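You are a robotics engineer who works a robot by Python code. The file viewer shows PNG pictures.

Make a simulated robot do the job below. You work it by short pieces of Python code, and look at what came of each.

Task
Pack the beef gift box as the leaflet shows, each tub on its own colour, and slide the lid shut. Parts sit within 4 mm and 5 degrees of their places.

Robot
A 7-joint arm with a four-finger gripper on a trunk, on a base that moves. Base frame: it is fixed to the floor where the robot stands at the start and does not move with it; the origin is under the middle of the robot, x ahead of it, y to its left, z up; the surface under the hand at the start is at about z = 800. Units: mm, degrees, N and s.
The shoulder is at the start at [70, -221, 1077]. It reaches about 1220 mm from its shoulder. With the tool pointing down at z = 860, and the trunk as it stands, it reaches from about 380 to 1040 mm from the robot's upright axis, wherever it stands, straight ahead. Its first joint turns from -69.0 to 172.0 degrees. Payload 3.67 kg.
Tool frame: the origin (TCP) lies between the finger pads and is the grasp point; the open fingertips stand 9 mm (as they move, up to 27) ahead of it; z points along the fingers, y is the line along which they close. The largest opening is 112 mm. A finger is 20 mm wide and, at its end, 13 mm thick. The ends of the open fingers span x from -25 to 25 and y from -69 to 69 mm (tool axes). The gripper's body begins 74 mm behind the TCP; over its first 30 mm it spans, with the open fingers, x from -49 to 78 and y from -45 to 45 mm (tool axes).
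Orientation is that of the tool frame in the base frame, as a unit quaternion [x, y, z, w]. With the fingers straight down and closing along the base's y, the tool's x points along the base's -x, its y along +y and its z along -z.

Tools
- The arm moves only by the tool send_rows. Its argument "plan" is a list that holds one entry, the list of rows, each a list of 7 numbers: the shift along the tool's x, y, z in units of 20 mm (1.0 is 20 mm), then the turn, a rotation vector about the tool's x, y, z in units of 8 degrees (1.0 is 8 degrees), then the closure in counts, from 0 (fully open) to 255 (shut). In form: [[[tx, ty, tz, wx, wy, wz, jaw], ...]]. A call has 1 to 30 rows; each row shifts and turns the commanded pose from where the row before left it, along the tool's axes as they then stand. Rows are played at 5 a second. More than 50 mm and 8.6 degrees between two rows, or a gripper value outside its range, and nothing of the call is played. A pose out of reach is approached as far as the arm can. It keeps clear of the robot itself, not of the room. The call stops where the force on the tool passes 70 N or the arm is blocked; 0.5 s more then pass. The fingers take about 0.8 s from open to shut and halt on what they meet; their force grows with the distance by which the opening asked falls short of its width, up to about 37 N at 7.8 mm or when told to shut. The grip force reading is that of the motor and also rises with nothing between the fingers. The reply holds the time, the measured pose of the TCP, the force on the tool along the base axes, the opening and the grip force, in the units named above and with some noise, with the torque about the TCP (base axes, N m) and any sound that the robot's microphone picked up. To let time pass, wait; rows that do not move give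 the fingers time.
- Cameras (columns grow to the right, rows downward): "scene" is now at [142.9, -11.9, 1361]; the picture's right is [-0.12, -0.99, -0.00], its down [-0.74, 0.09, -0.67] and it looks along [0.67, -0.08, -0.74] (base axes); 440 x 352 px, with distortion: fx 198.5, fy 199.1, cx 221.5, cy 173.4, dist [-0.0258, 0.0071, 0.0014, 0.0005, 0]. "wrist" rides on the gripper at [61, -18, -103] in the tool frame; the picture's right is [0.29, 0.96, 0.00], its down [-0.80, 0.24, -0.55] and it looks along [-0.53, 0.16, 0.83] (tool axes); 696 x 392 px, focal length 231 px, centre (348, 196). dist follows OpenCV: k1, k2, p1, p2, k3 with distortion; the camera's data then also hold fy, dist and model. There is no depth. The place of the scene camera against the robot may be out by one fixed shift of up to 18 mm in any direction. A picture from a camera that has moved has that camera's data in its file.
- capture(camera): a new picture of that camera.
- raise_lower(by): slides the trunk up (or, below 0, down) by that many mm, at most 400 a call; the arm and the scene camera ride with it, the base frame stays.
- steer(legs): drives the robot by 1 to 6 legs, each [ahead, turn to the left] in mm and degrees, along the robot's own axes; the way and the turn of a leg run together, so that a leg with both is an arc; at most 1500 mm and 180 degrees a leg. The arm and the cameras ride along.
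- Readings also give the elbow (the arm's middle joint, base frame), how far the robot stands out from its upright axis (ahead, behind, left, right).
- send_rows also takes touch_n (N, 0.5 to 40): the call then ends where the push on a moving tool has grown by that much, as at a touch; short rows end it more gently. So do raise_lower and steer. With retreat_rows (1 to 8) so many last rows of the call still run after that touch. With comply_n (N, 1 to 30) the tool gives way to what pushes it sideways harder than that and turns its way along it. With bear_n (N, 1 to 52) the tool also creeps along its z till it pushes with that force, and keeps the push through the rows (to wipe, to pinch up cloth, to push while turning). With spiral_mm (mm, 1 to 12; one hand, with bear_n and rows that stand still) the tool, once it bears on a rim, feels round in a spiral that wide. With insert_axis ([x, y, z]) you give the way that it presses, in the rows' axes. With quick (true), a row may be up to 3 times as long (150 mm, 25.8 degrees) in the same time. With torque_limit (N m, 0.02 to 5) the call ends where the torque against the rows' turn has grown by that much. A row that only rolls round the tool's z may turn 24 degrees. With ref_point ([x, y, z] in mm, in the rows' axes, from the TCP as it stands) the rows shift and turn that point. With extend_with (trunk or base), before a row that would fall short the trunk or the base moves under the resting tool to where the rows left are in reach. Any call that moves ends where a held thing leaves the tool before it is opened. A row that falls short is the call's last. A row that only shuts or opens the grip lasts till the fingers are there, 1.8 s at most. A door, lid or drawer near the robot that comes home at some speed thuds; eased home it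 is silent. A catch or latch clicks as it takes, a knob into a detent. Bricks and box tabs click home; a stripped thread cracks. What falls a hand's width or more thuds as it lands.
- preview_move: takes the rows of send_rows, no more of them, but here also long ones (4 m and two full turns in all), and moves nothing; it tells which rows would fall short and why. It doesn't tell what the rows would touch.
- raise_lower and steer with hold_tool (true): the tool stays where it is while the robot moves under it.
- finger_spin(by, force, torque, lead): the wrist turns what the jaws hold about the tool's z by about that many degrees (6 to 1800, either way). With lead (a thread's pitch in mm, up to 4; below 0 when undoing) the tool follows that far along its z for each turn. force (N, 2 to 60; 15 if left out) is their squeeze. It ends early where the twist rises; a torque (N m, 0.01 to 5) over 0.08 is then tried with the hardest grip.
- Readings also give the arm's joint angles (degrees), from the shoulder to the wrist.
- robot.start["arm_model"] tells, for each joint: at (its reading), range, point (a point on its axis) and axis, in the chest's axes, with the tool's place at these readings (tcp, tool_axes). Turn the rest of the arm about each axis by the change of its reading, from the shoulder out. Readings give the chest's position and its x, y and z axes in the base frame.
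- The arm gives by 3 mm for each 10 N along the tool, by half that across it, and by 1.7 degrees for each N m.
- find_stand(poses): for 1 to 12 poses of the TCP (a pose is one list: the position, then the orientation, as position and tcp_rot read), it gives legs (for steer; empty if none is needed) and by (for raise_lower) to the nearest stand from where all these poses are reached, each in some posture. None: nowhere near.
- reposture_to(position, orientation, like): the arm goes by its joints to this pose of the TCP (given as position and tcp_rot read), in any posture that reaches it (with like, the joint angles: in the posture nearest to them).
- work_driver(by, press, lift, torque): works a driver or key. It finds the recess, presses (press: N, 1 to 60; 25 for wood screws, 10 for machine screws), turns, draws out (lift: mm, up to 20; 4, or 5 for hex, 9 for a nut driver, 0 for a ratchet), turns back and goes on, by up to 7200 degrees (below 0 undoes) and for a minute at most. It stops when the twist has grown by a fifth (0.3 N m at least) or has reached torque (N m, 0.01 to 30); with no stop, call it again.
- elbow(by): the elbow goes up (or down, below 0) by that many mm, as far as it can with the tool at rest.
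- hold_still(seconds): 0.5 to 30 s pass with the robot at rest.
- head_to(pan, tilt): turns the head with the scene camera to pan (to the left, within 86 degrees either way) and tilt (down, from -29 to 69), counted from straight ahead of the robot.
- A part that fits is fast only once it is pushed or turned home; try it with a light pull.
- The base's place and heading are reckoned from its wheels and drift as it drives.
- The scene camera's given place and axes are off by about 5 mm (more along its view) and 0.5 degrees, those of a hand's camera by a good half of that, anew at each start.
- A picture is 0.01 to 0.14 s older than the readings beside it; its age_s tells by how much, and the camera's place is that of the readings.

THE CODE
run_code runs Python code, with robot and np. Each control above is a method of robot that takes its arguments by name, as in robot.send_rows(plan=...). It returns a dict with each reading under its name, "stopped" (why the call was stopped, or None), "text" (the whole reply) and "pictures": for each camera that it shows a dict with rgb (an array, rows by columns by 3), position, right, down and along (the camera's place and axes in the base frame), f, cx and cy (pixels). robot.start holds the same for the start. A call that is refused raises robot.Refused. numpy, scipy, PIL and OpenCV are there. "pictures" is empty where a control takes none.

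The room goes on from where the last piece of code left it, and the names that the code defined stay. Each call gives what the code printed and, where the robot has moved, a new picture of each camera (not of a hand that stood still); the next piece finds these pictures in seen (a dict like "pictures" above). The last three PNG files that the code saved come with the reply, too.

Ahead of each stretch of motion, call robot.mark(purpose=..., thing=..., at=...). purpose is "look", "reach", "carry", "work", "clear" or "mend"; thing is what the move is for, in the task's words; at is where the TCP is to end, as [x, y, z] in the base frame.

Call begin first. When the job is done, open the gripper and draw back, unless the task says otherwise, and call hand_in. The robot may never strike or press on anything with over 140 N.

Request:
begin()

```text
The code runs in /workdir/runs/start0.
time_s: 0.0
position: [532.1, -505.6, 1099.6]
tcp_rot: [-0.001, 1.0, 0.0, 0.0]
force: [0.2, -0.2, 0.3]
wrist_torque: [0.02, -0.03, -0.01]
width: 112.0
finger_force: 0.0
joint angles: [169.6, 4.3, -32.3, 115.7, 2.5, -53.3, -34.0]
elbow: [193.3, -278.1, 1579.0]
trunk travel left (down, up): [-525.0, 315.0]
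robot x, y, heading: [1.2, 1.9, 0.3]
stands out: [601.0, 280.0, 300.0, 584.0]
chest position: [0.1, -1.2, 1077.1]
chest axes: [[1.0, 0.0, -0.0001], [0.0, 1.0, 0.0004], [0.0001, -0.0004, 1.0]]
head pan, tilt: [-7.0, 47.8]
at 0 s; pictures: scene, wrist
```

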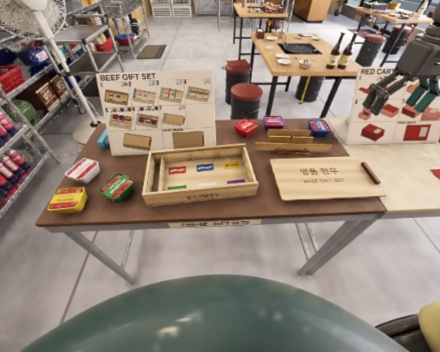

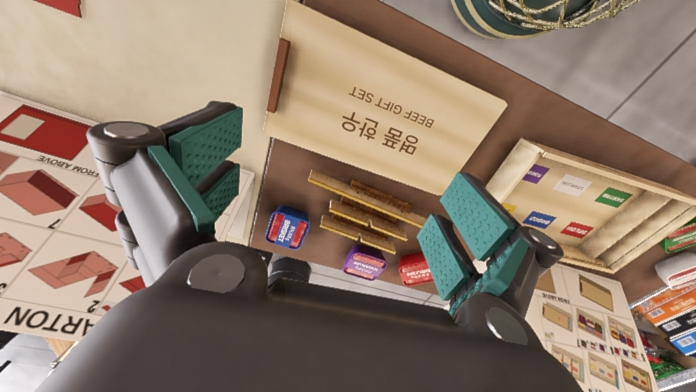

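```python
from PIL import Image
import cv2
s=robot.start
print({k:v for k,v in s.items() if k!='pictures'})
for k,p in s['pictures'].items():
    print(k,{a:b for a,b in p.items() if a!='rgb'})
sc=s['pictures']['scene']['rgb']
im=Image.fromarray(sc)
im.crop((90,60,230,170)).resize((1400,1100),Image.LANCZOS).save('a.png')
im.crop((30,60,410,240)).resize((1520,720),Image.LANCZOS).save('b.png')
Image.fromarray(s['pictures']['wrist']['rgb']).resize((1392,784),Image.LANCZOS).rotate(180).save('c.png')
```

```text
{'stopped': None, 'text': 'time_s: 0.0\nposition: [532.1, -505.6, 1099.6]\ntcp_rot: [-0.001, 1.0, 0.0, 0.0]\nforce: [0.2, -0.2, 0.3]\nwrist_torque: [0.02, -0.03, -0.01]\nwidth: 112.0\nfinger_force: 0.0\njoint angles: [169.6, 4.3, -32.3, 115.7, 2.5, -53.3, -34.0]\nelbow: [193.3, -278.1, 1579.0]\ntrunk travel left (down, up): [-525.0, 315.0]\nrobot x, y, heading: [1.2, 1.9, 0.3]\nstands out: [601.0, 280.0, 300.0, 584.0]\nchest position: [0.1, -1.2, 1077.1]\nchest axes: [[1.0, 0.0, -0.0001], [0.0, 1.0, 0.0004], [0.0001, -0.0004, 1.0]]\nhead pan, tilt: [-7.0, 47.8]', 'time_s': 0.0, 'position': [532.1, -505.6, 1099.6], 'tcp_rot': [-0.001, 1.0, 0.0, 0.0], 'force': [0.2, -0.2, 0.3], 'wrist_torque': [0.02, -0.03, -0.01], 'width': 112.0, 'finger_force': 0.0, 'joint angles': [169.6, 4.3, -32.3, 115.7, 2.5, -53.3, -34.0], 'elbow': [193.3, -278.1, 1579.0], 'trunk travel left (down, up)': [-525.0, 315.0], 'robot x, y, heading': [1.2, 1.9, 0.3], 'stands out': [601.0, 280.0, 300.0, 584.0], 'chest position': [0.1, -1.2, 1077.1], 'chest axes': [[1.0, 0.0, -0.0001], [0.0, 1.0, 0.0004], [0.0001, -0.0004, 1.0]], 'head pan, tilt': [-7.0, 47.8], 'arm_model': {'at': [169.6, 4.26, -32.28, 115.67, 2.48, -53.29, -33.95], 'range': [[-66.0, 170.0], [-23.0, 147.0], [-147.0, 147.0], [2.0, 144.0],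 [-164.0, 164.0], [-115.0, 115.0], [-172.0, 172.0]], 'point': [[69.9, -135.7, 0.1], [69.9, -221.0, 0.2], [98.0, -232.6, 153.2], [193.6, -278.9, 503.2], [314.8, -358.6, 440.8], [531.8, -504.9, 245.8], [531.9, -504.9, 190.8]], 'axis': [[0.0, -1.0, 0.0004], [0.9836, -0.0001, -0.1805], [0.18, -0.0739, 0.9809], [0.5366, 0.8431, -0.035], [0.6651, -0.4481, -0.5974], [-0.5586, -0.8294, 0.0002], [0.0003, -0.0005, -1.0]], 'slides': [False, False, False, False, False, False, False], 'tcp': [531.9, -505.0, 24.3], 'tool_axes': [[-1.0, 0.0001, -0.0003], [0.0001, 1.0, -0.0005], [0.0003, -0.0005, -1.0]]}}
scene {'position': array([ 142.9,  -11.9, 1361. ]), 'right': array([-1.215e-01, -9.926e-01, -4.000e-04]), 'down': array([-0.7357,  0.0903, -0.6713]), 'along': array([ 0.6663, -0.0813, -0.7412]), 'f': 198.5, 'cx': 221.5, 'cy': 173.4, 'fy': 199.1, 'dist': array([-0.0258,  0.0071,  0.0014,  0.0005,  0.    ]), 'model': 'radial', 'age_s': 0.122}
wrist {'position': array([ 470.1, -524.8, 1203.7]), 'right': array([-0.2876,  0.9577,  0.0012]), 'down': array([0.798 , 0.239 , 0.5533]), 'along': array([ 0.5296,  0.16  , -0.833 ]), 'f': 230.9, 'cx': 348.0, 'cy': 196.0, 'age_s': 0.092}
at 0 s; pictures: a.png, b.png, c.png
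```

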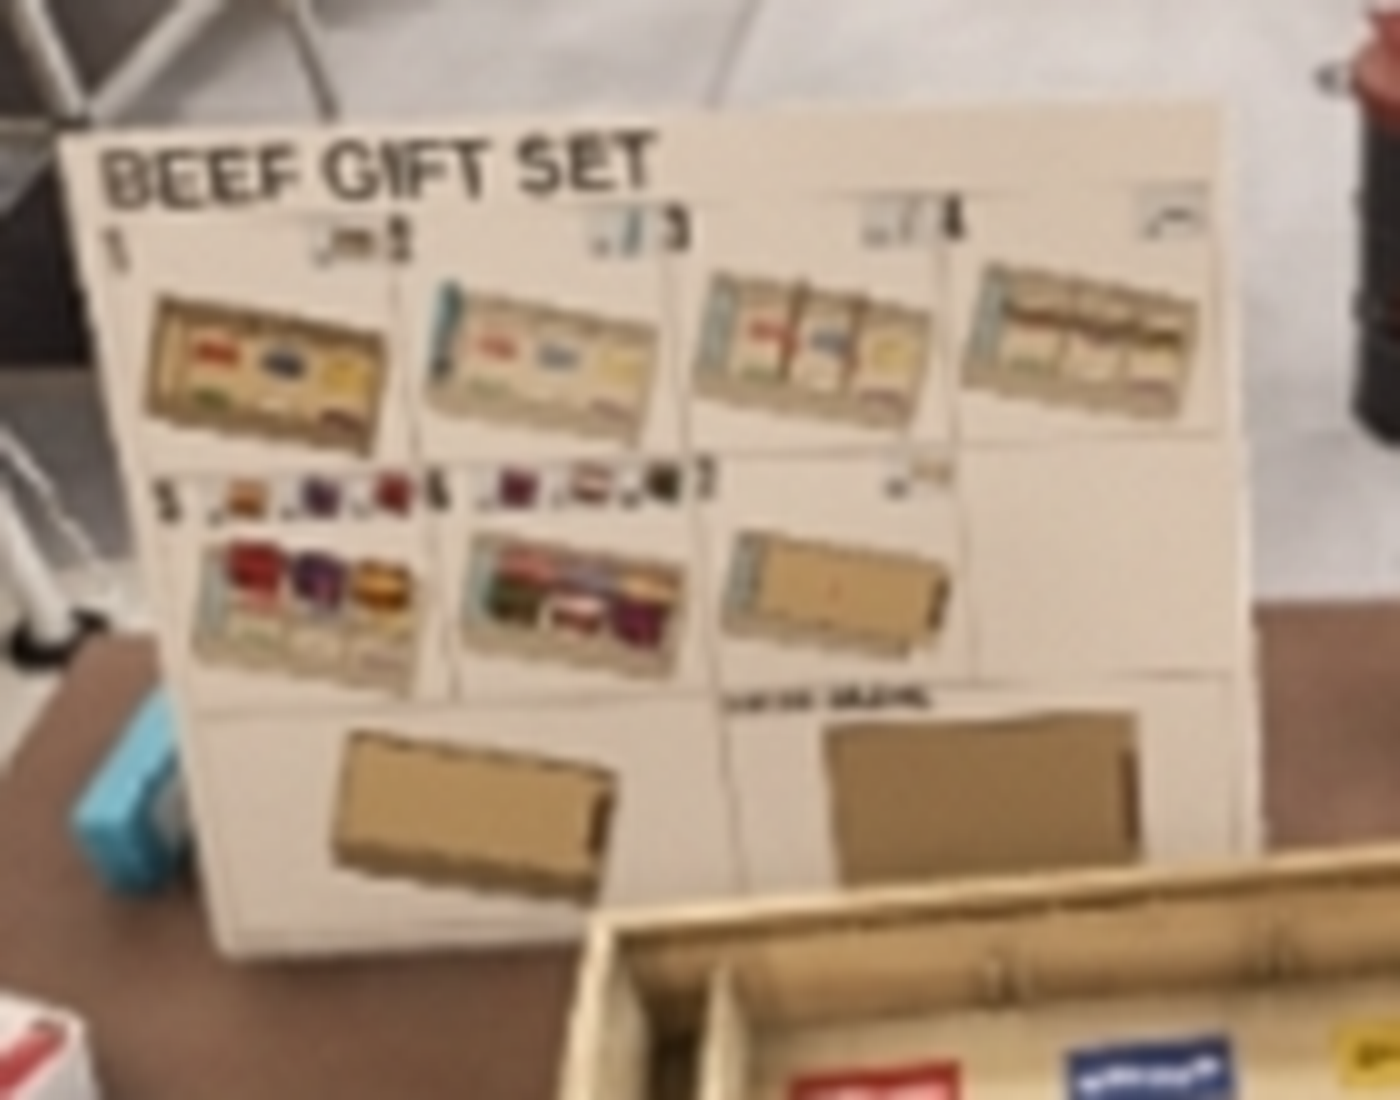

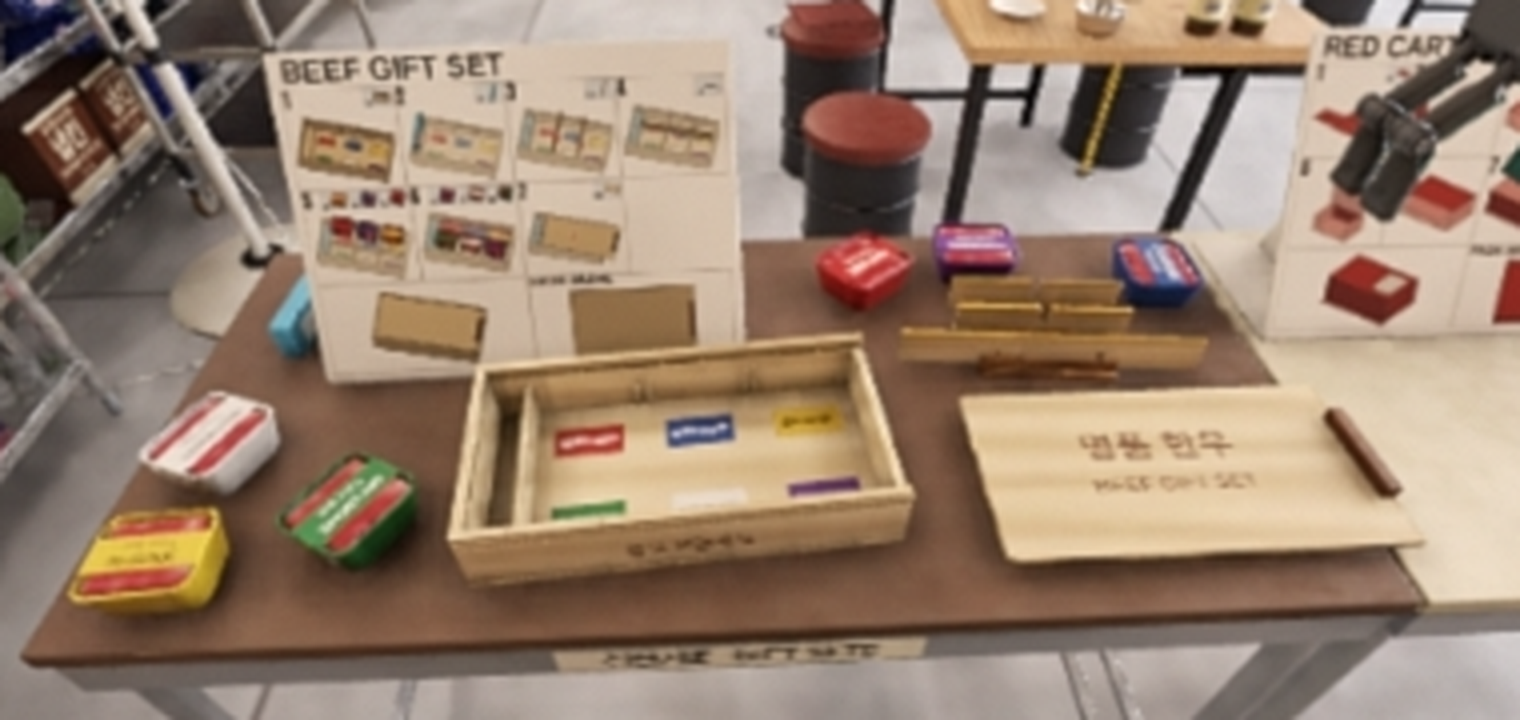

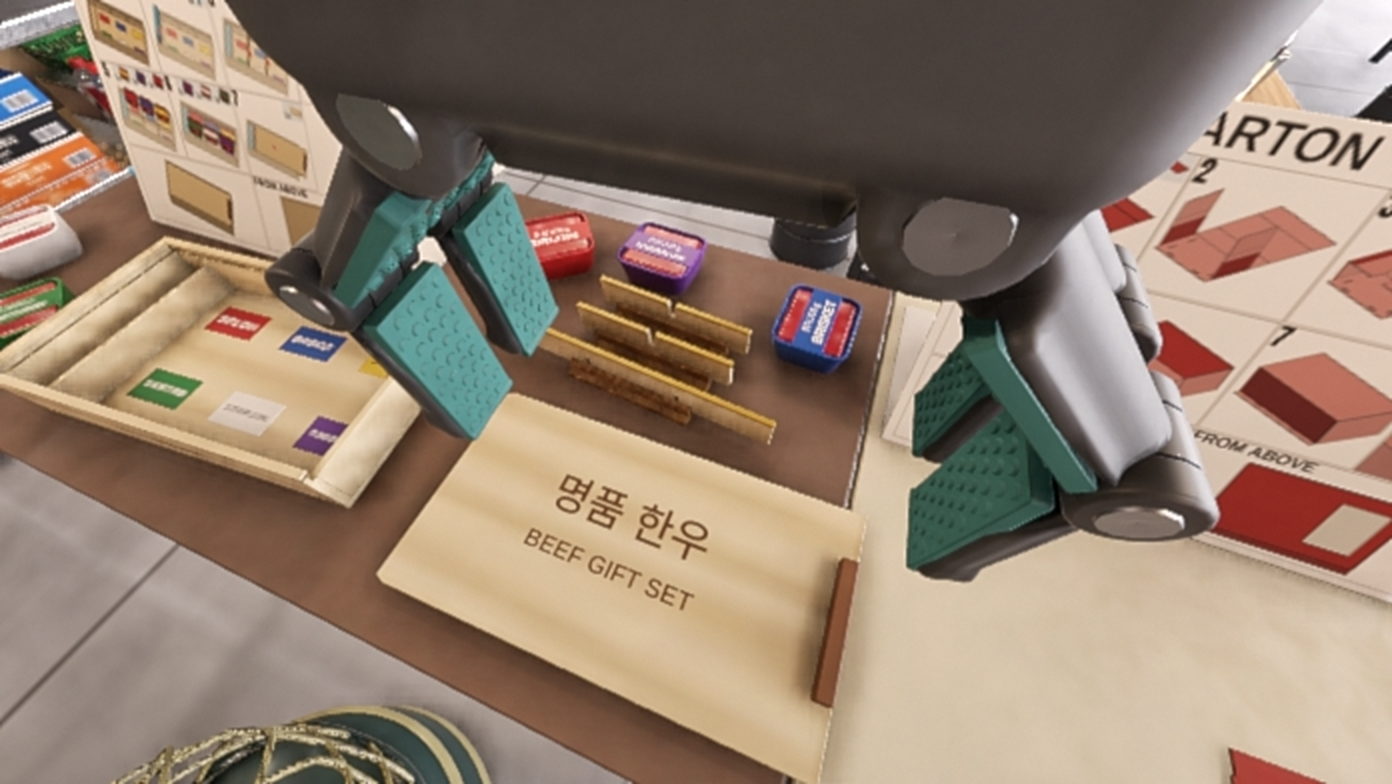

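```python
from scipy.spatial.transform import Rotation as R
from scipy.optimize import least_squares
def Kd(p):
    K=np.array([[p['f'],0,p['cx']],[0,p.get('fy',p['f']),p['cy']],[0,0,1.]])
    d=np.array(p.get('dist',np.zeros(5)),float)
    return K,d
def Rc(p):
    M=np.array([p['right'],p['down'],p['along']],float).T
    u,_,vt=np.linalg.svd(M); return u@vt
def ray(p,uv):
    K,d=Kd(p)
    n=cv2.undistortPoints(np.array(uv,float).reshape(-1,1,2),K,d).reshape(-1,2)
    v=np.c_[n,np.ones(len(n))]@Rc(p).T
    return v/np.linalg.norm(v,axis=1)[:,None]
def onz(p,uv,z):
    v=ray(p,uv); o=np.array(p['position'],float)
    return o+v*((z-o[2])/v[:,2])[:,None]
def proj(p,X):
    K,d=Kd(p)
    Xc=(np.array(X,float).reshape(-1,3)-p['position'])@Rc(p)
    return cv2.projectPoints(Xc,np.zeros(3),np.zeros(3),K,d)[0].reshape(-1,2)
def tri(obs):
    A=np.zeros((3,3));b=np.zeros(3)
    for p,uv in obs:
        v=ray(p,[uv])[0];M=np.eye(3)-np.outer(v,v);A+=M;b+=M@p['position']
    X=np.linalg.solve(A,b)
    return X,[np.round(proj(p,X)[0]-uv,1) for p,uv in obs]
def zoom(p,box,s,name,grid=10,pts=None,lines=None):
    rgb=p['rgb'] if isinstance(p,dict) else p
    x0,y0,x1,y1=box
    im=np.array(Image.fromarray(np.clip(rgb,0,255).astype(np.uint8)).crop(box).resize((int((x1-x0)*s),int((y1-y0)*s)),Image.BICUBIC)).copy()
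    T=lambda u,v:(int(round((u+.5-x0)*s)),int(round((v+.5-y0)*s)))
    if grid:
        for x in range((x0//grid+1)*grid,x1,grid):
            cv2.line(im,T(x,y0-1),(T(x,y0)[0],8),(0,255,255),1);cv2.putText(im,str(x),(T(x,0)[0]-12,20),0,.4,(0,255,255),1)
            for y in range((y0//grid+1)*grid,y1,grid):
                cv2.circle(im,T(x,y),1,(0,255,255),-1)
        for y in range((y0//grid+1)*grid,y1,grid):
            cv2.putText(im,str(y),(0,T(0,y)[1]+4),0,.4,(0,255,255),1)
    if pts is not None:
        for u,v in pts: cv2.drawMarker(im,T(u,v),(255,0,255),cv2.MARKER_CROSS,9,1)
    if lines is not None:
        for L in lines:
            for a,b in zip(L[:-1],L[1:]): cv2.line(im,T(*a),T(*b),(0,255,0),1,cv2.LINE_AA)
    Image.fromarray(im).save(name)
def avg(cam,n=8):
    ps=[robot.capture(camera=cam)['pictures'][cam] for i in range(n)]
    p=dict(ps[-1]); p['rgb']=np.mean([q['rgb'].astype(float) for q in ps],0)
    p['position']=np.mean([q['position'] for q in ps],0)
    return p
S0=avg('scene');W0=avg('wrist',4)
print({a:b for a,b in S0.items() if a!='rgb'})
zoom(S0,(30,110,180,230),9,'a.png')
zoom(S0,(130,120,280,220),9,'b.png')
zoom(S0,(225,105,395,215),8,'c.png')
```

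```text
{'position': array([ 142.9,  -11.9, 1361. ]), 'right': array([-1.215e-01, -9.926e-01, -4.000e-04]), 'down': array([-0.7357,  0.0903, -0.6713]), 'along': array([ 0.6663, -0.0813, -0.7412]), 'f': 198.5, 'cx': 221.5, 'cy': 173.4, 'fy': 199.1, 'dist': array([-0.0258,  0.0071,  0.0014,  0.0005,  0.    ]), 'model': 'radial', 'age_s': 0.122}
at 0 s; pictures: a.png, b.png, c.png
```

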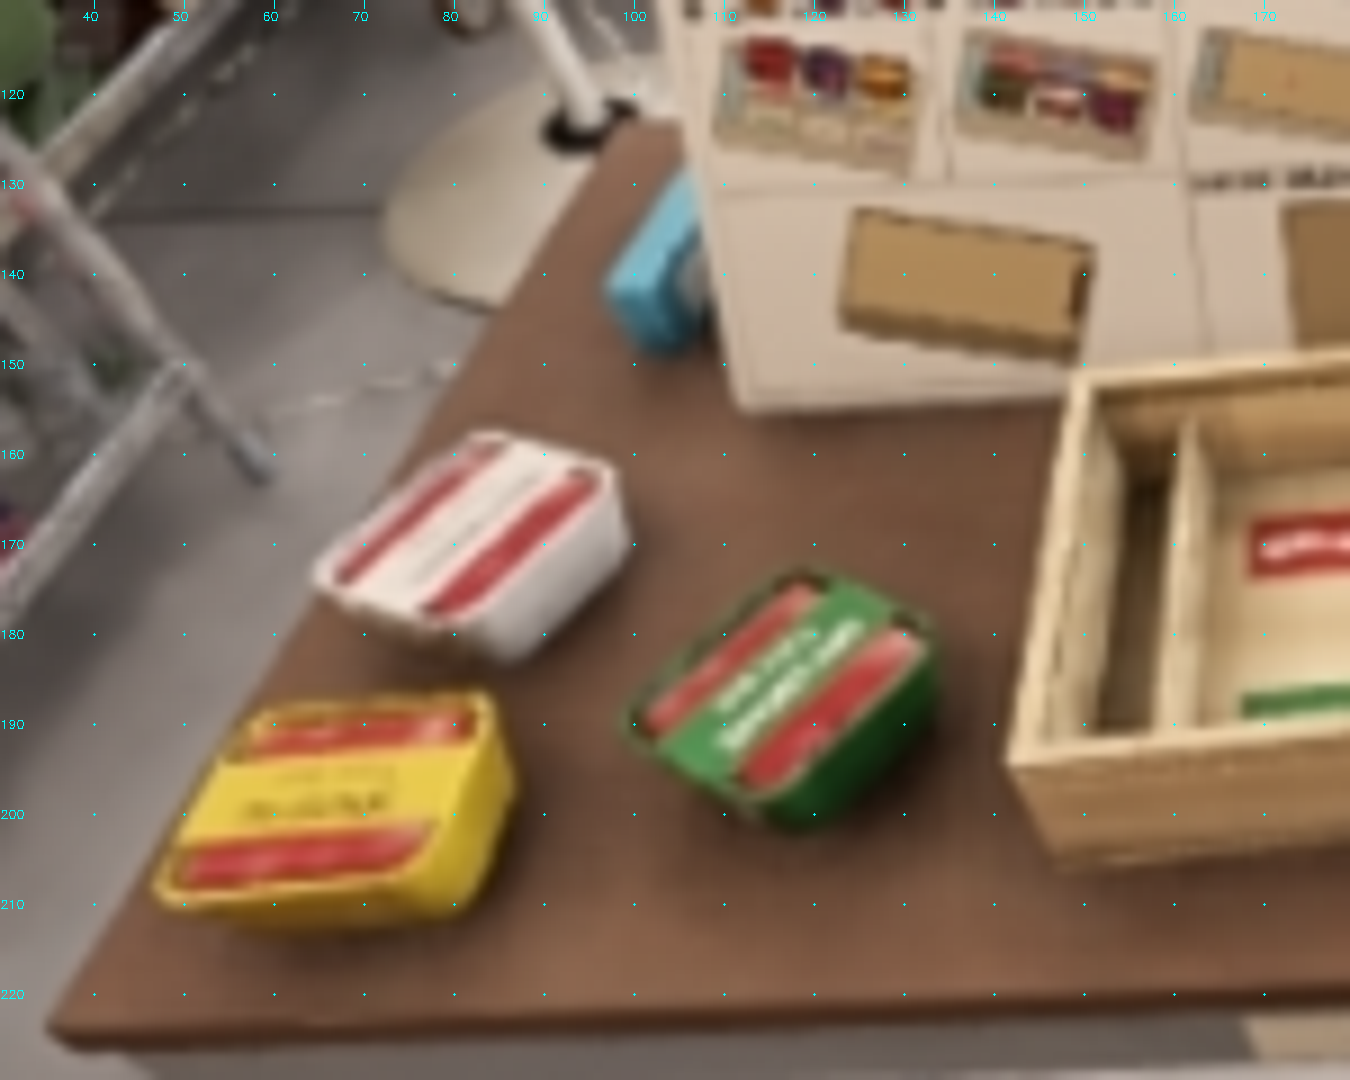

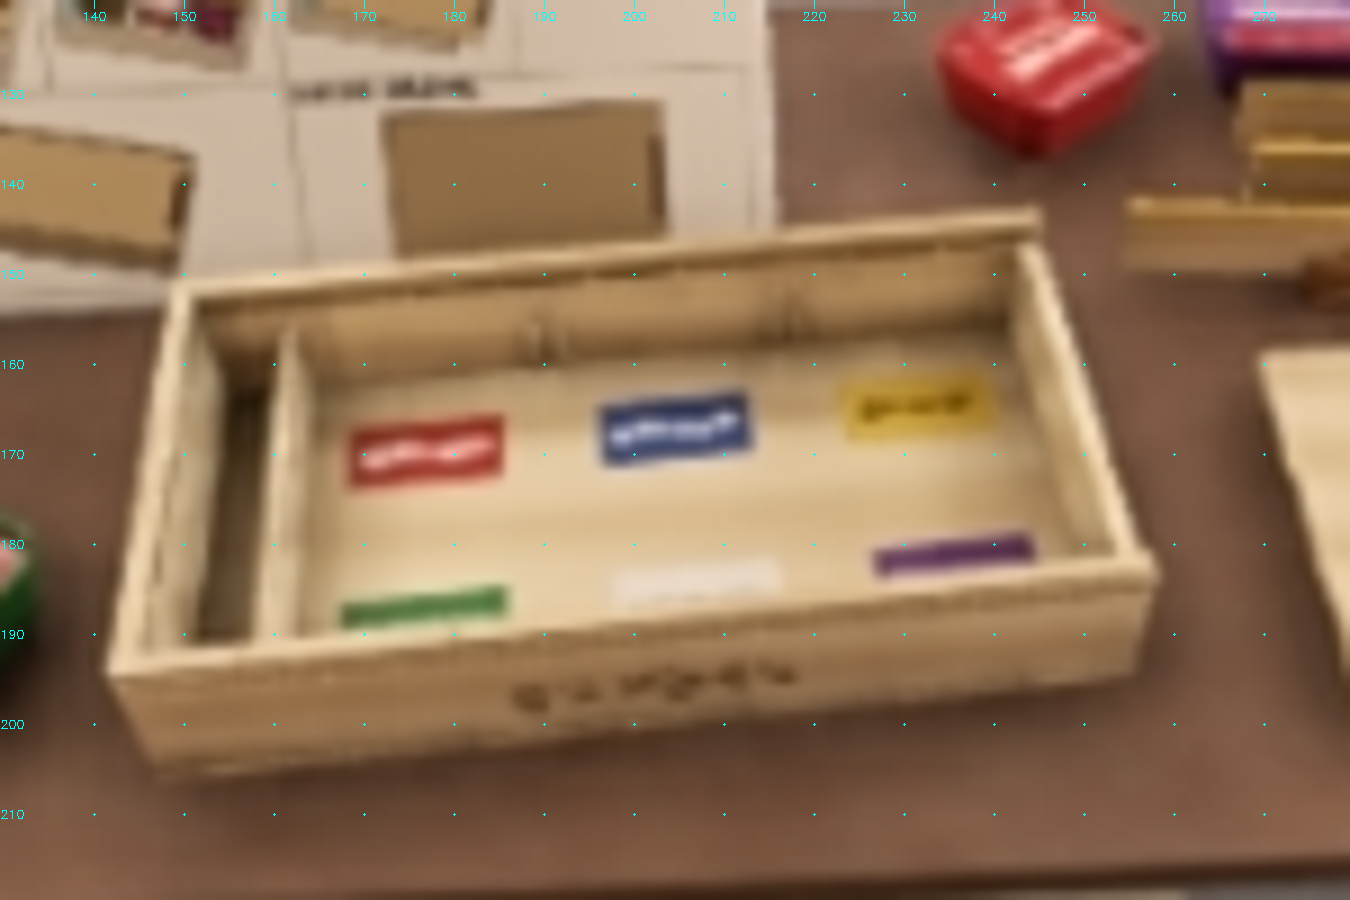

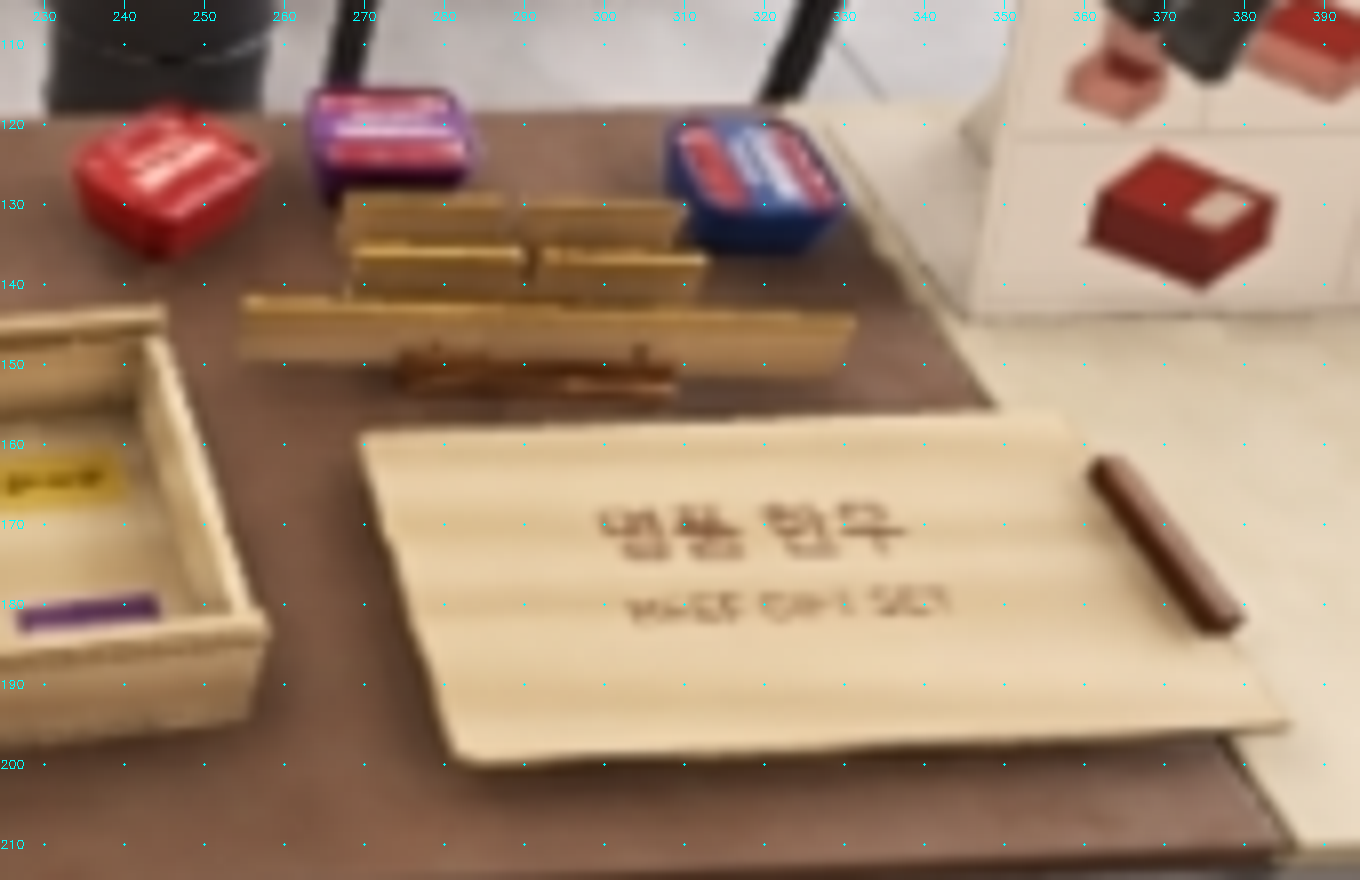

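```python
zoom(W0,(250,0,530,200),5,'a.png')
zoom(W0,(250,150,450,300),7,'b.png')
zoom(W0,(470,120,696,392),5,'c.png')
```

```text
at 0 s; pictures: a.png, b.png, c.png
```

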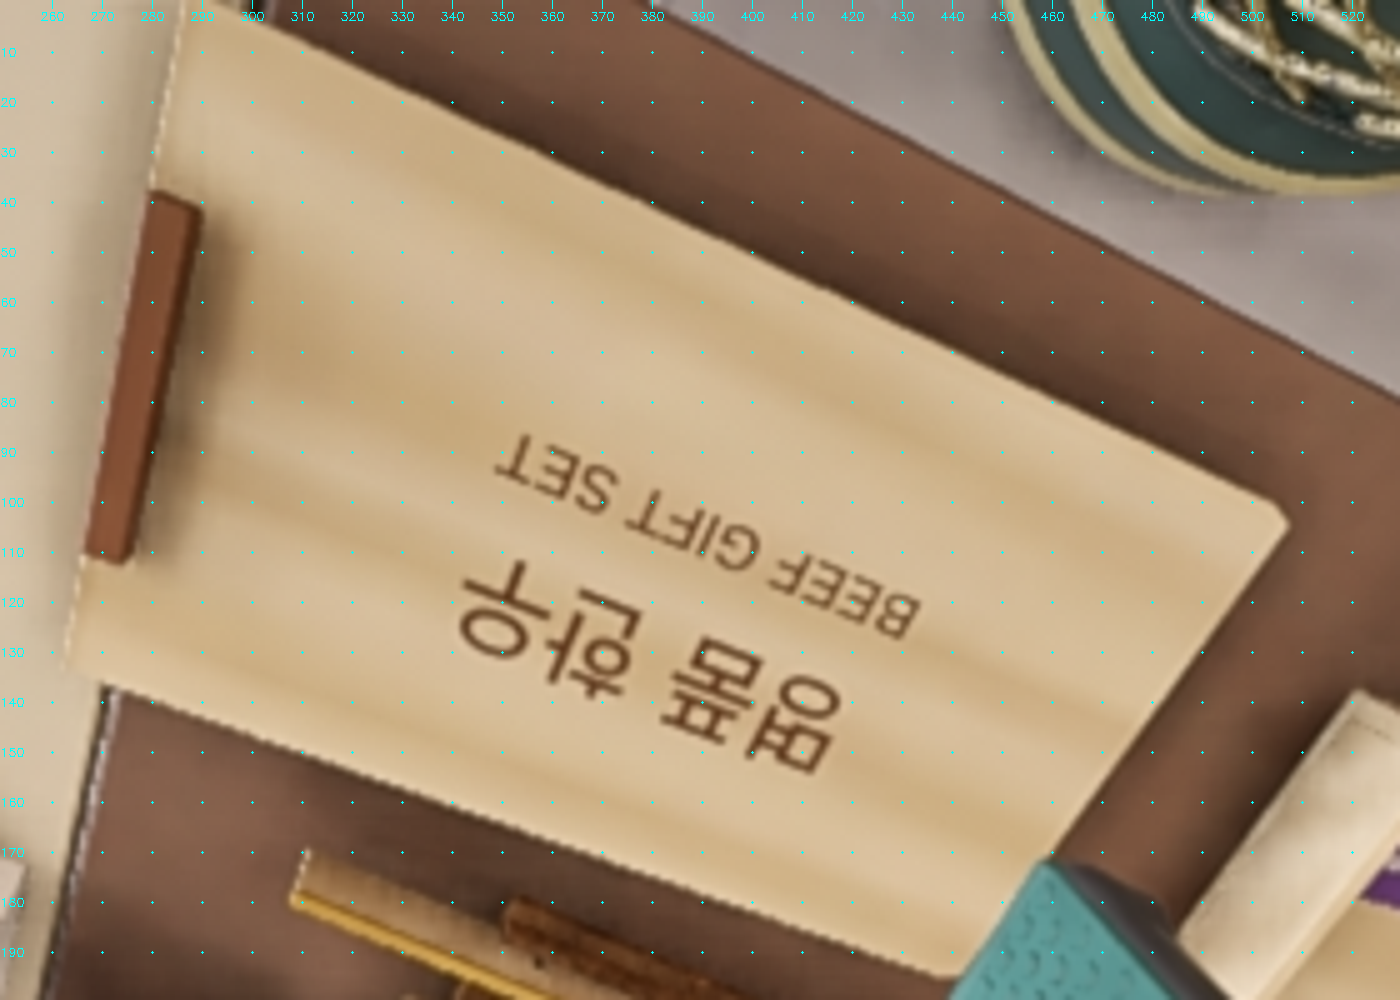

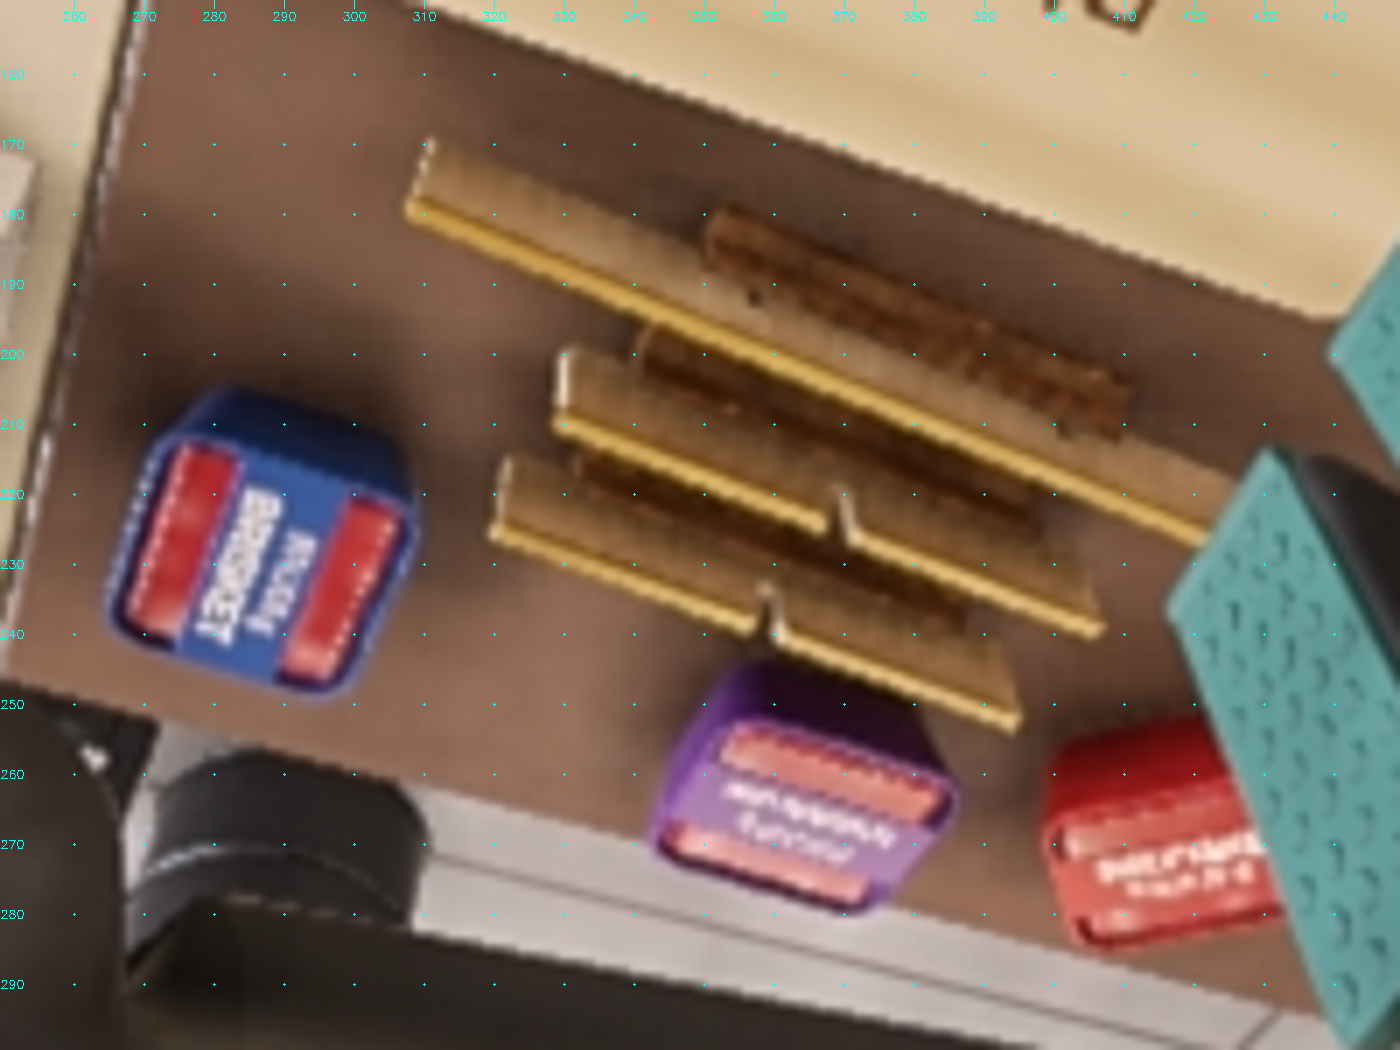

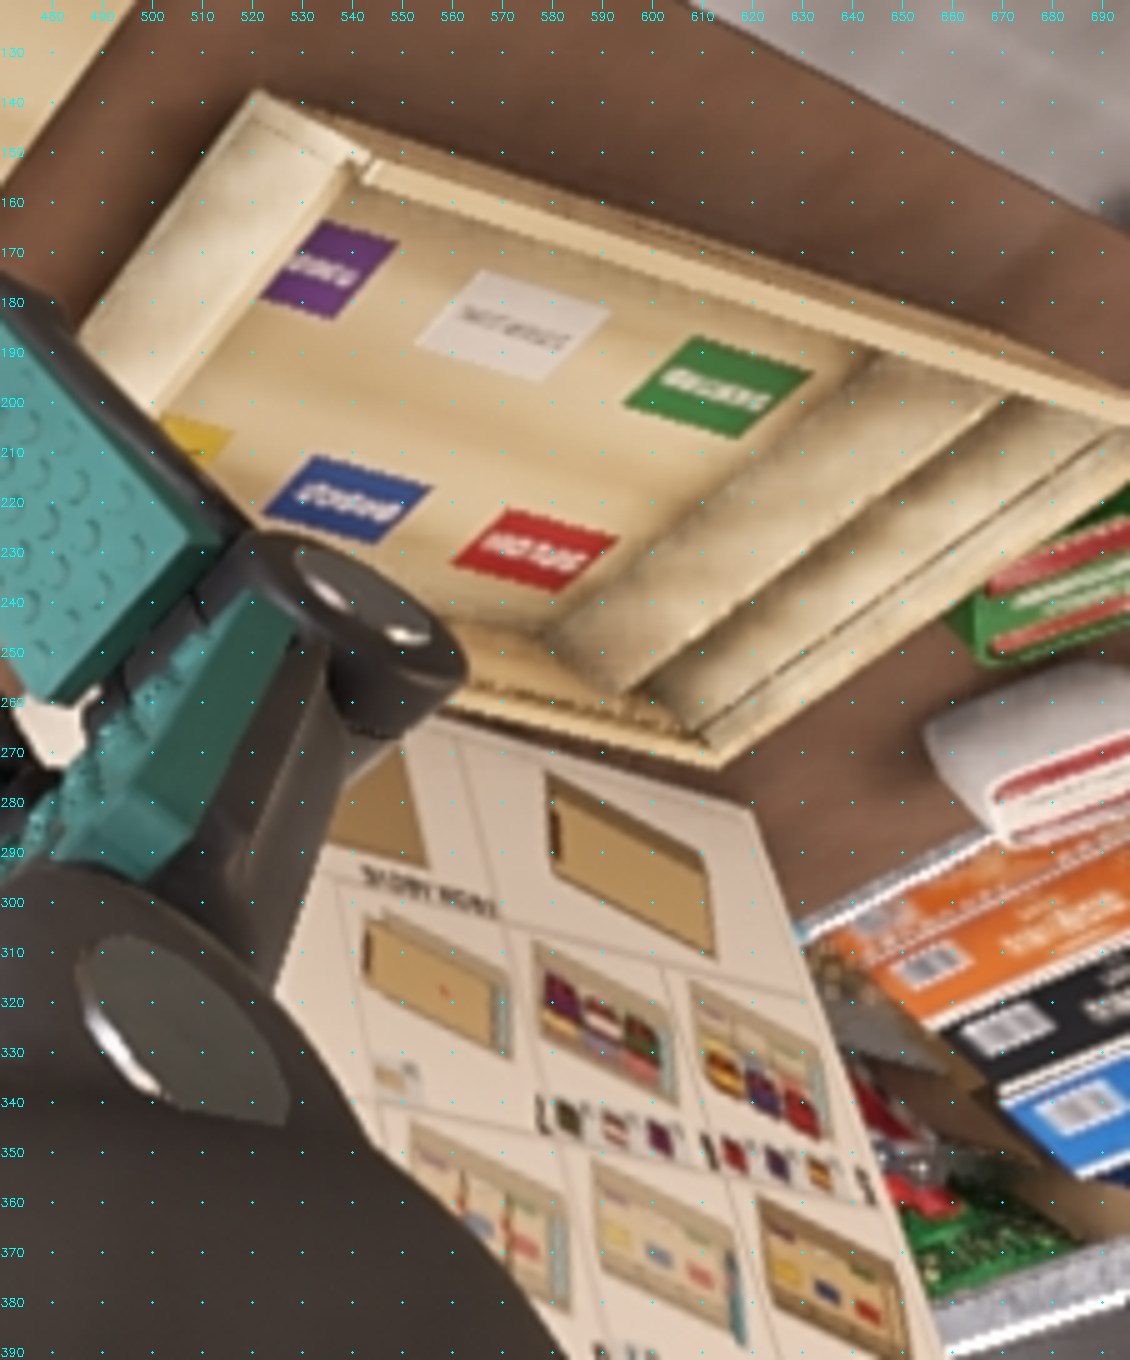

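```python
pairs={
'red NL':((168.4,173.8),(593.5,226.8)),'red NR':((185.4,172.2),(571,221.2)),'red FR':((185.6,165.6),(560,232.2)),'red FL':((168.5,167.3),(581,238.2)),
'blue NL':((196.4,171.4),(556.3,216.8)),'blue NR':((213.2,169.5),(532.5,210.6)),'blue FL':((196,164.5),(544.5,228.3)),
'green FL':((167.6,186.6),(617,207.3)),'green FR':((186,184.6),(594.3,201)),
'purple FL':((226.6,180.6),(536.3,183.5)),
'box FL top':((148.8,151),(613.5,273.4)),'box NR bot':((255.5,194.3),(521,137.3)),
'long R top':((331.5,144),(307.5,179.3)),
'sh1 R':((312.8,136.8),(328.6,210)),'sh1 L':((268.7,135.6),(407,239.5)),
'sh2 R':((310.3,130),(319.3,225.3)),'sh2 L':((267.3,129),(395.3,252.5)),
'handle N top R':((380,182),(279.4,37.6)),'handle F top R':((364.7,161.6),(266.3,110.5)),
'lid NL':((281,199.3),(507,103)),
'leaf BL':((111.5,155.3),(620.3,282)),
}
for k,(a,b) in pairs.items():
    X,r=tri([(S0,a),(W0,b)]);print(k,X.round(1),r)
for k,uv,z in [('table NL',(35,223.5),800),('table FL',(99,123),800),('table NR',(386.5,210),800),('table FR',(326,118),800),
 ('yellow',(66,198.5),840),('white',(81,168.5),840),('green',(116,185.5),840),('red',(246,124),840),('purple',(273.5,120.5),840),('blue',(318.5,125),840),
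 ('ice near bot',(103,149),800),('ice near top',(100,142),845),('leaf BL',(111.5,155.3),800),('leaf BR',(216,148),800)]:
    print(k,onz(S0,[uv],z).round())
zoom(S0,(85,60,230,165),9,'a.png')
```

```text
red NL [652.2 122.5 806. ] [array([0.9, 2.3]), array([1., 4.])]
red NR [653.6  59.5 805.5] [array([0.8, 2.2]), array([0.8, 3.9])]
red FR [686.7  58.7 807.3] [array([0.7, 2.1]), array([0.8, 3.7])]
red FL [688.7 124.9 804.9] [array([0.7, 2. ]), array([0.8, 3.4])]
blue NL [653.   18.2 805.1] [array([0.8, 2.2]), array([0.8, 3.9])]
blue NR [653.9 -45.8 805.8] [array([0.9, 2.2]), array([0.7, 4.1])]
blue FL [688.9  18.4 805.3] [array([0.8, 2.2]), array([0.8, 4. ])]
green FL [592.7 122.2 805.9] [array([0.8, 2.1]), array([0.8, 3.7])]
green FR [592.8  57.4 807.9] [array([0.8, 2. ]), array([0.6, 3.5])]
purple FL [593.9 -89.  806.4] [array([1. , 2.1]), array([0.5, 4.1])]
box FL top [721.9 187.9 866.8] [array([0.6, 1.9]), array([1.1, 3.4])]
box NR bot [ 523.7 -180.9  802.6] [array([1.4, 2.3]), array([0.4, 5.1])]
long R top [ 695.1 -530.6  847.8] [array([1.6, 2.4]), array([1.1, 6.3])]
sh1 R [ 754.8 -478.   842.4] [array([1.1, 2.3]), array([0.5, 5.3])]
sh1 L [ 784.6 -294.1  841.7] [array([0.8, 2.4]), array([0.5, 4.9])]
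sh2 R [ 800.5 -486.9  842.3] [array([1. , 2.5]), array([0.4, 5.5])]
sh2 L [ 831.9 -301.4  840.4] [array([0.7, 2.5]), array([0.4, 5. ])]
handle N top R [ 496.1 -605.4  846. ] [array([2.4, 1.1]), array([2.9, 6.6])]
handle F top R [ 594.  -613.3  843.9] [array([2.1, 1.5]), array([2.3, 5.7])]
lid NL [ 481.7 -255.   819.8] [array([1.9, 2.4]), array([0.3, 6.3])]
leaf BL [787.8 363.4 806.3] [array([0.5, 1.6]), array([0.9, 2.5])]
table NL [[509. 537. 800.]]
table FL [[1062.  497.  800.]]
table NR [[ 420. -596.  800.]]
table FR [[ 964. -655.  800.]]
yellow [[565. 442. 840.]]
white [[699. 440. 840.]]
green [[600. 292. 840.]]
red [[ 900. -217.  840.]]
purple [[ 913. -351.  840.]]
blue [[ 854. -547.  840.]]
ice near bot [[852. 420. 800.]]
ice near top [[843. 410. 845.]]
leaf BL [[805. 372. 800.]]
leaf BR [[796. -68. 800.]]
at 0 s; pictures: a.png
```

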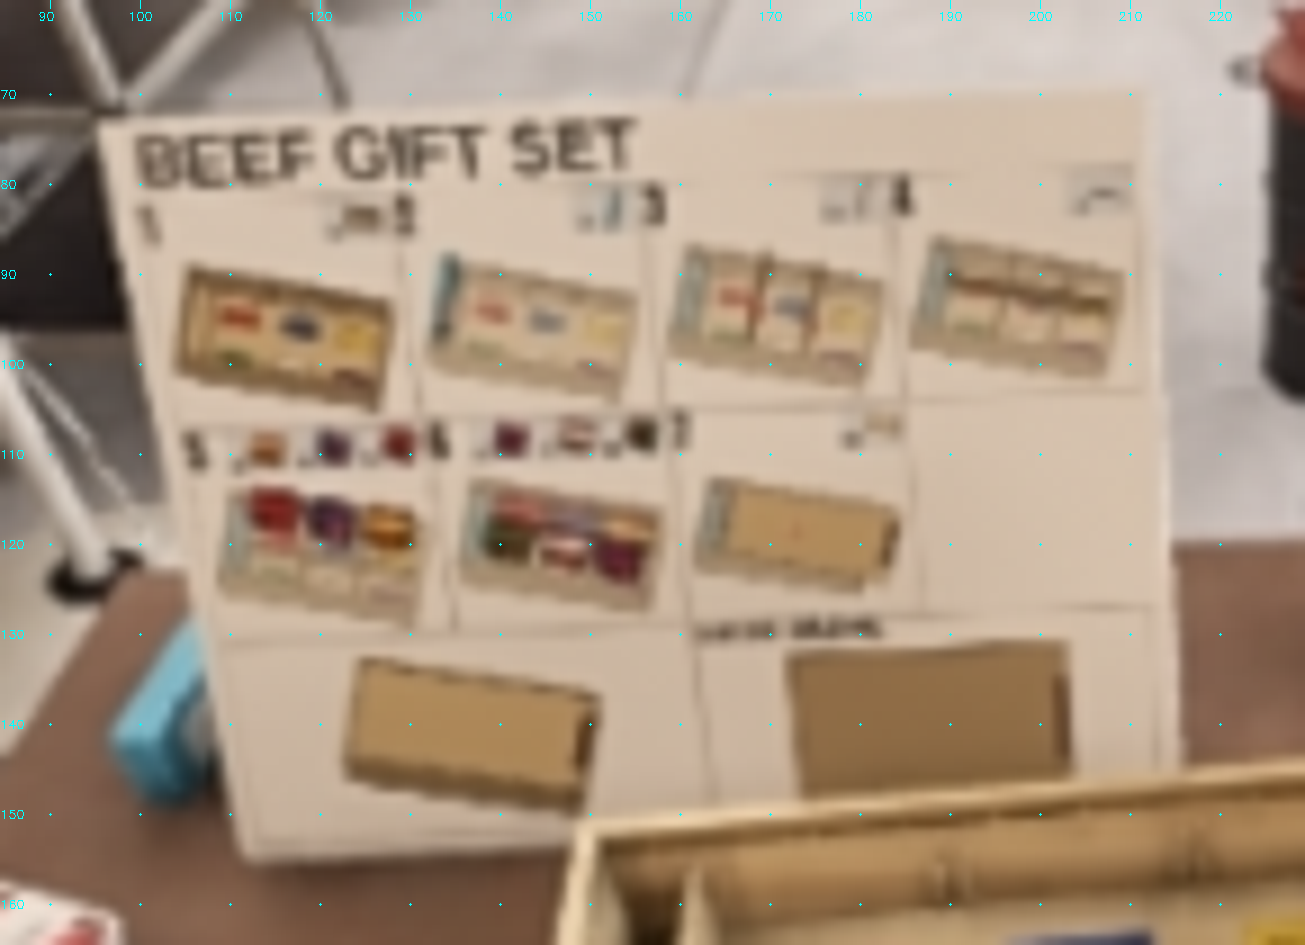

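```python
keys=list(pairs)
def adj(p,d):
    q=dict(p);q['position']=np.array(p['position'])+d[:3]
    M=R.from_rotvec(np.radians(d[3:6])).as_matrix()@Rc(p)
    q['right'],q['down'],q['along']=M.T
    return q
def res(d):
    q=adj(S0,d);r=[];Z={}
    for k,(a,b) in pairs.items():
        X,e=tri2([(q,a),(W0,b)]);r+=list(np.ravel(e)/0.5);Z[k]=X[2]
    r+=list(d[:3]/10)+list(d[3:]/.5)
    r+=[(Z['box NR bot']-800)/2]
    return np.array(r)
def tri2(obs):
    A=np.zeros((3,3));b=np.zeros(3)
    for p,uv in obs:
        v=ray(p,[uv])[0];M=np.eye(3)-np.outer(v,v);A+=M;b+=M@p['position']
    X=np.linalg.solve(A,b)
    return X,[proj(p,X)[0]-uv for p,uv in obs]
o=least_squares(res,np.zeros(6));dS=o.x;print(dS.round(2),o.cost)
S0c=adj(S0,dS)
for k,(a,b) in pairs.items():
    X,r=tri([(S0c,a),(W0,b)]);print(k,X.round(1),r)
for k,uv,z in [('table NL',(35,223.5),800),('table FL',(99,123),800),('table NR',(386.5,210),800),('table FR',(326,118),800),
 ('yellow',(66,198.5),840),('white',(81,168.5),840),('green',(116,185.5),840),('red',(246,124),840),('purple',(273.5,120.5),840),('blue',(318.5,125),840),
 ('ice near bot L',(101,149),800),('ice near bot R',(106,149),800),('ice near top',(100,142),845),('leaf BL',(111.5,155.3),800),('leaf BR',(216,148),800)]:
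    print(k,onz(S0c,[uv],z).round())
for z in (1000,1025,1050,1075,1100):
    a=onz(S0c,[(95.3,72.6),(211.5,69.4)],z);print(z,a.round(),np.linalg.norm(a[0]-a[1]))
```

```text
[ -6.35 -12.53  -7.47   0.48   0.44  -0.25] 5.4911467614191505
red NL [644.9 113.6 804.6] [array([0.1, 0.2]), array([0.1, 0.4])]
red NR [645.9  51.1 804. ] [array([0. , 0.1]), array([0. , 0.1])]
red FR [678.6  50.  805.9] [array([-0., -0.]), array([-0., -0.])]
red FL [680.9 115.7 803.6] [array([-0., -0.]), array([-0. , -0.1])]
blue NL [645.1  10.2 803.5] [array([0., 0.]), array([0., 0.])]
blue NR [645.8 -53.2 804.1] [array([0., 0.]), array([0., 0.])]
blue FL [680.6  10.1 803.8] [array([0. , 0.1]), array([0. , 0.2])]
green FL [585.9 113.8 804.5] [array([-0., -0.]), array([-0. , -0.1])]
green FR [585.7  49.4 806.3] [array([-0.1, -0.2]), array([-0.1, -0.4])]
purple FL [586.2 -95.4 804.3] [array([-0.1, -0.2]), array([-0. , -0.3])]
box FL top [714.  177.  865.3] [array([-0. , -0.1]), array([-0. , -0.1])]
box NR bot [ 516.4 -185.3  799.5] [array([0., 0.]), array([0., 0.])]
long R top [ 689.2 -535.1  838.4] [array([0.1, 0.1]), array([0. , 0.3])]
sh1 R [ 745.9 -481.8  836.8] [array([-0. , -0.1]), array([-0. , -0.2])]
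sh1 L [ 773.5 -299.8  839.5] [array([0., 0.]), array([0. , 0.1])]
sh2 R [ 790.2 -490.5  837.7] [array([0., 0.]), array([0. , 0.1])]
sh2 L [ 819.6 -307.3  838.6] [array([0. , 0.1]), array([0. , 0.3])]
handle N top R [ 491.2 -614.3  827.1] [array([0., 0.]), array([0. , 0.1])]
handle F top R [ 591.7 -622.5  825.8] [array([-0.2, -0.1]), array([-0.2, -0.5])]
lid NL [ 474.4 -258.2  815.6] [array([0.1, 0.2]), array([0. , 0.5])]
leaf BL [780.  352.  805.4] [array([-0. , -0.1]), array([-0.1, -0.2])]
table NL [[497. 522. 800.]]
table FL [[1037.  476.  800.]]
table NR [[ 400. -590.  800.]]
table FR [[ 923. -645.  800.]]
yellow [[551. 426. 840.]]
white [[682. 423. 840.]]
green [[584. 277. 840.]]
red [[ 867. -223.  840.]]
purple [[ 878. -353.  840.]]
blue [[ 818. -540.  840.]]
ice near bot L [[833. 410. 800.]]
ice near bot R [[830. 389. 800.]]
ice near top [[822. 391. 845.]]
leaf BL [[786. 355. 800.]]
leaf BR [[771. -77. 800.]]
1000 [[1132.  430. 1000.]
 [1080.  -96. 1000.]] 527.6718544900035
1025 [[1061.  397. 1025.]
 [1013.  -91. 1025.]] 490.35777455992377
1050 [[ 991.  365. 1050.]
 [ 946.  -86. 1050.]] 453.0436946298439
1075 [[ 921.  333. 1075.]
 [ 880.  -80. 1075.]] 415.72961469976417
1100 [[ 850.  301. 1100.]
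 [ 813.  -75. 1100.]] 378.4155347696843
at 0 s; pictures: none, as the robot has not moved
```

```python
def Rdown(yaw=0,pitch=0,roll=0):
    # yaw about base z; yaw 0: tool x=-X, y=+Y, z=-Z ; pitch about tool y, roll about tool x
    return R.from_euler('z',yaw,degrees=True)*R.from_quat([0,1,0,0])*R.from_euler('y',pitch,degrees=True)*R.from_euler('x',roll,degrees=True)
def P(pos,rot): return list(map(float,pos))+list(map(float,rot.as_quat()))
poses=[P((905,395,830),Rdown(-4)),P((905,395,950),Rdown(-4)),P((551,426,830),Rdown(90)),P((682,423,830),Rdown(0)),P((878,-353,830),Rdown(90)),P((818,-540,830),Rdown(0)),
P((540,-618,820),Rdown(0)),P((540,-618,880),Rdown(0)),P((565,-20,830),Rdown(90)),P((565,-125,830),Rdown(90)),P((615,-180,880),Rdown(0)),P((565,80,1000),Rdown(90))]
print(robot.find_stand(poses=poses))
print(robot.find_stand(poses=poses[2:]))
am=robot.start['arm_model']
pt=np.array(am['point']);print(np.linalg.norm(pt[3]-pt[1]),np.linalg.norm(pt[5]-pt[3]))
zoom(S0,(0,200,440,352),3,'a.png',grid=20)
```

```text
{'stopped': None, 'text': 'legs: [[0.0, 45.0], [212.1, 0.0], [0.0, -45.0]]\nby: 200.0', 'legs': [[0.0, 45.0], [212.1, 0.0], [0.0, -45.0]], 'by': 200.0, 'pictures': {}}
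{'stopped': None, 'text': 'legs: [[75.0, 0.0]]\nby: 0.0', 'legs': [[75.0, 0.0]], 'by': 0.0, 'pictures': {}}
521.2131042097848 481.36264915342144
at 0 s; pictures: scene, wrist, a.png
```

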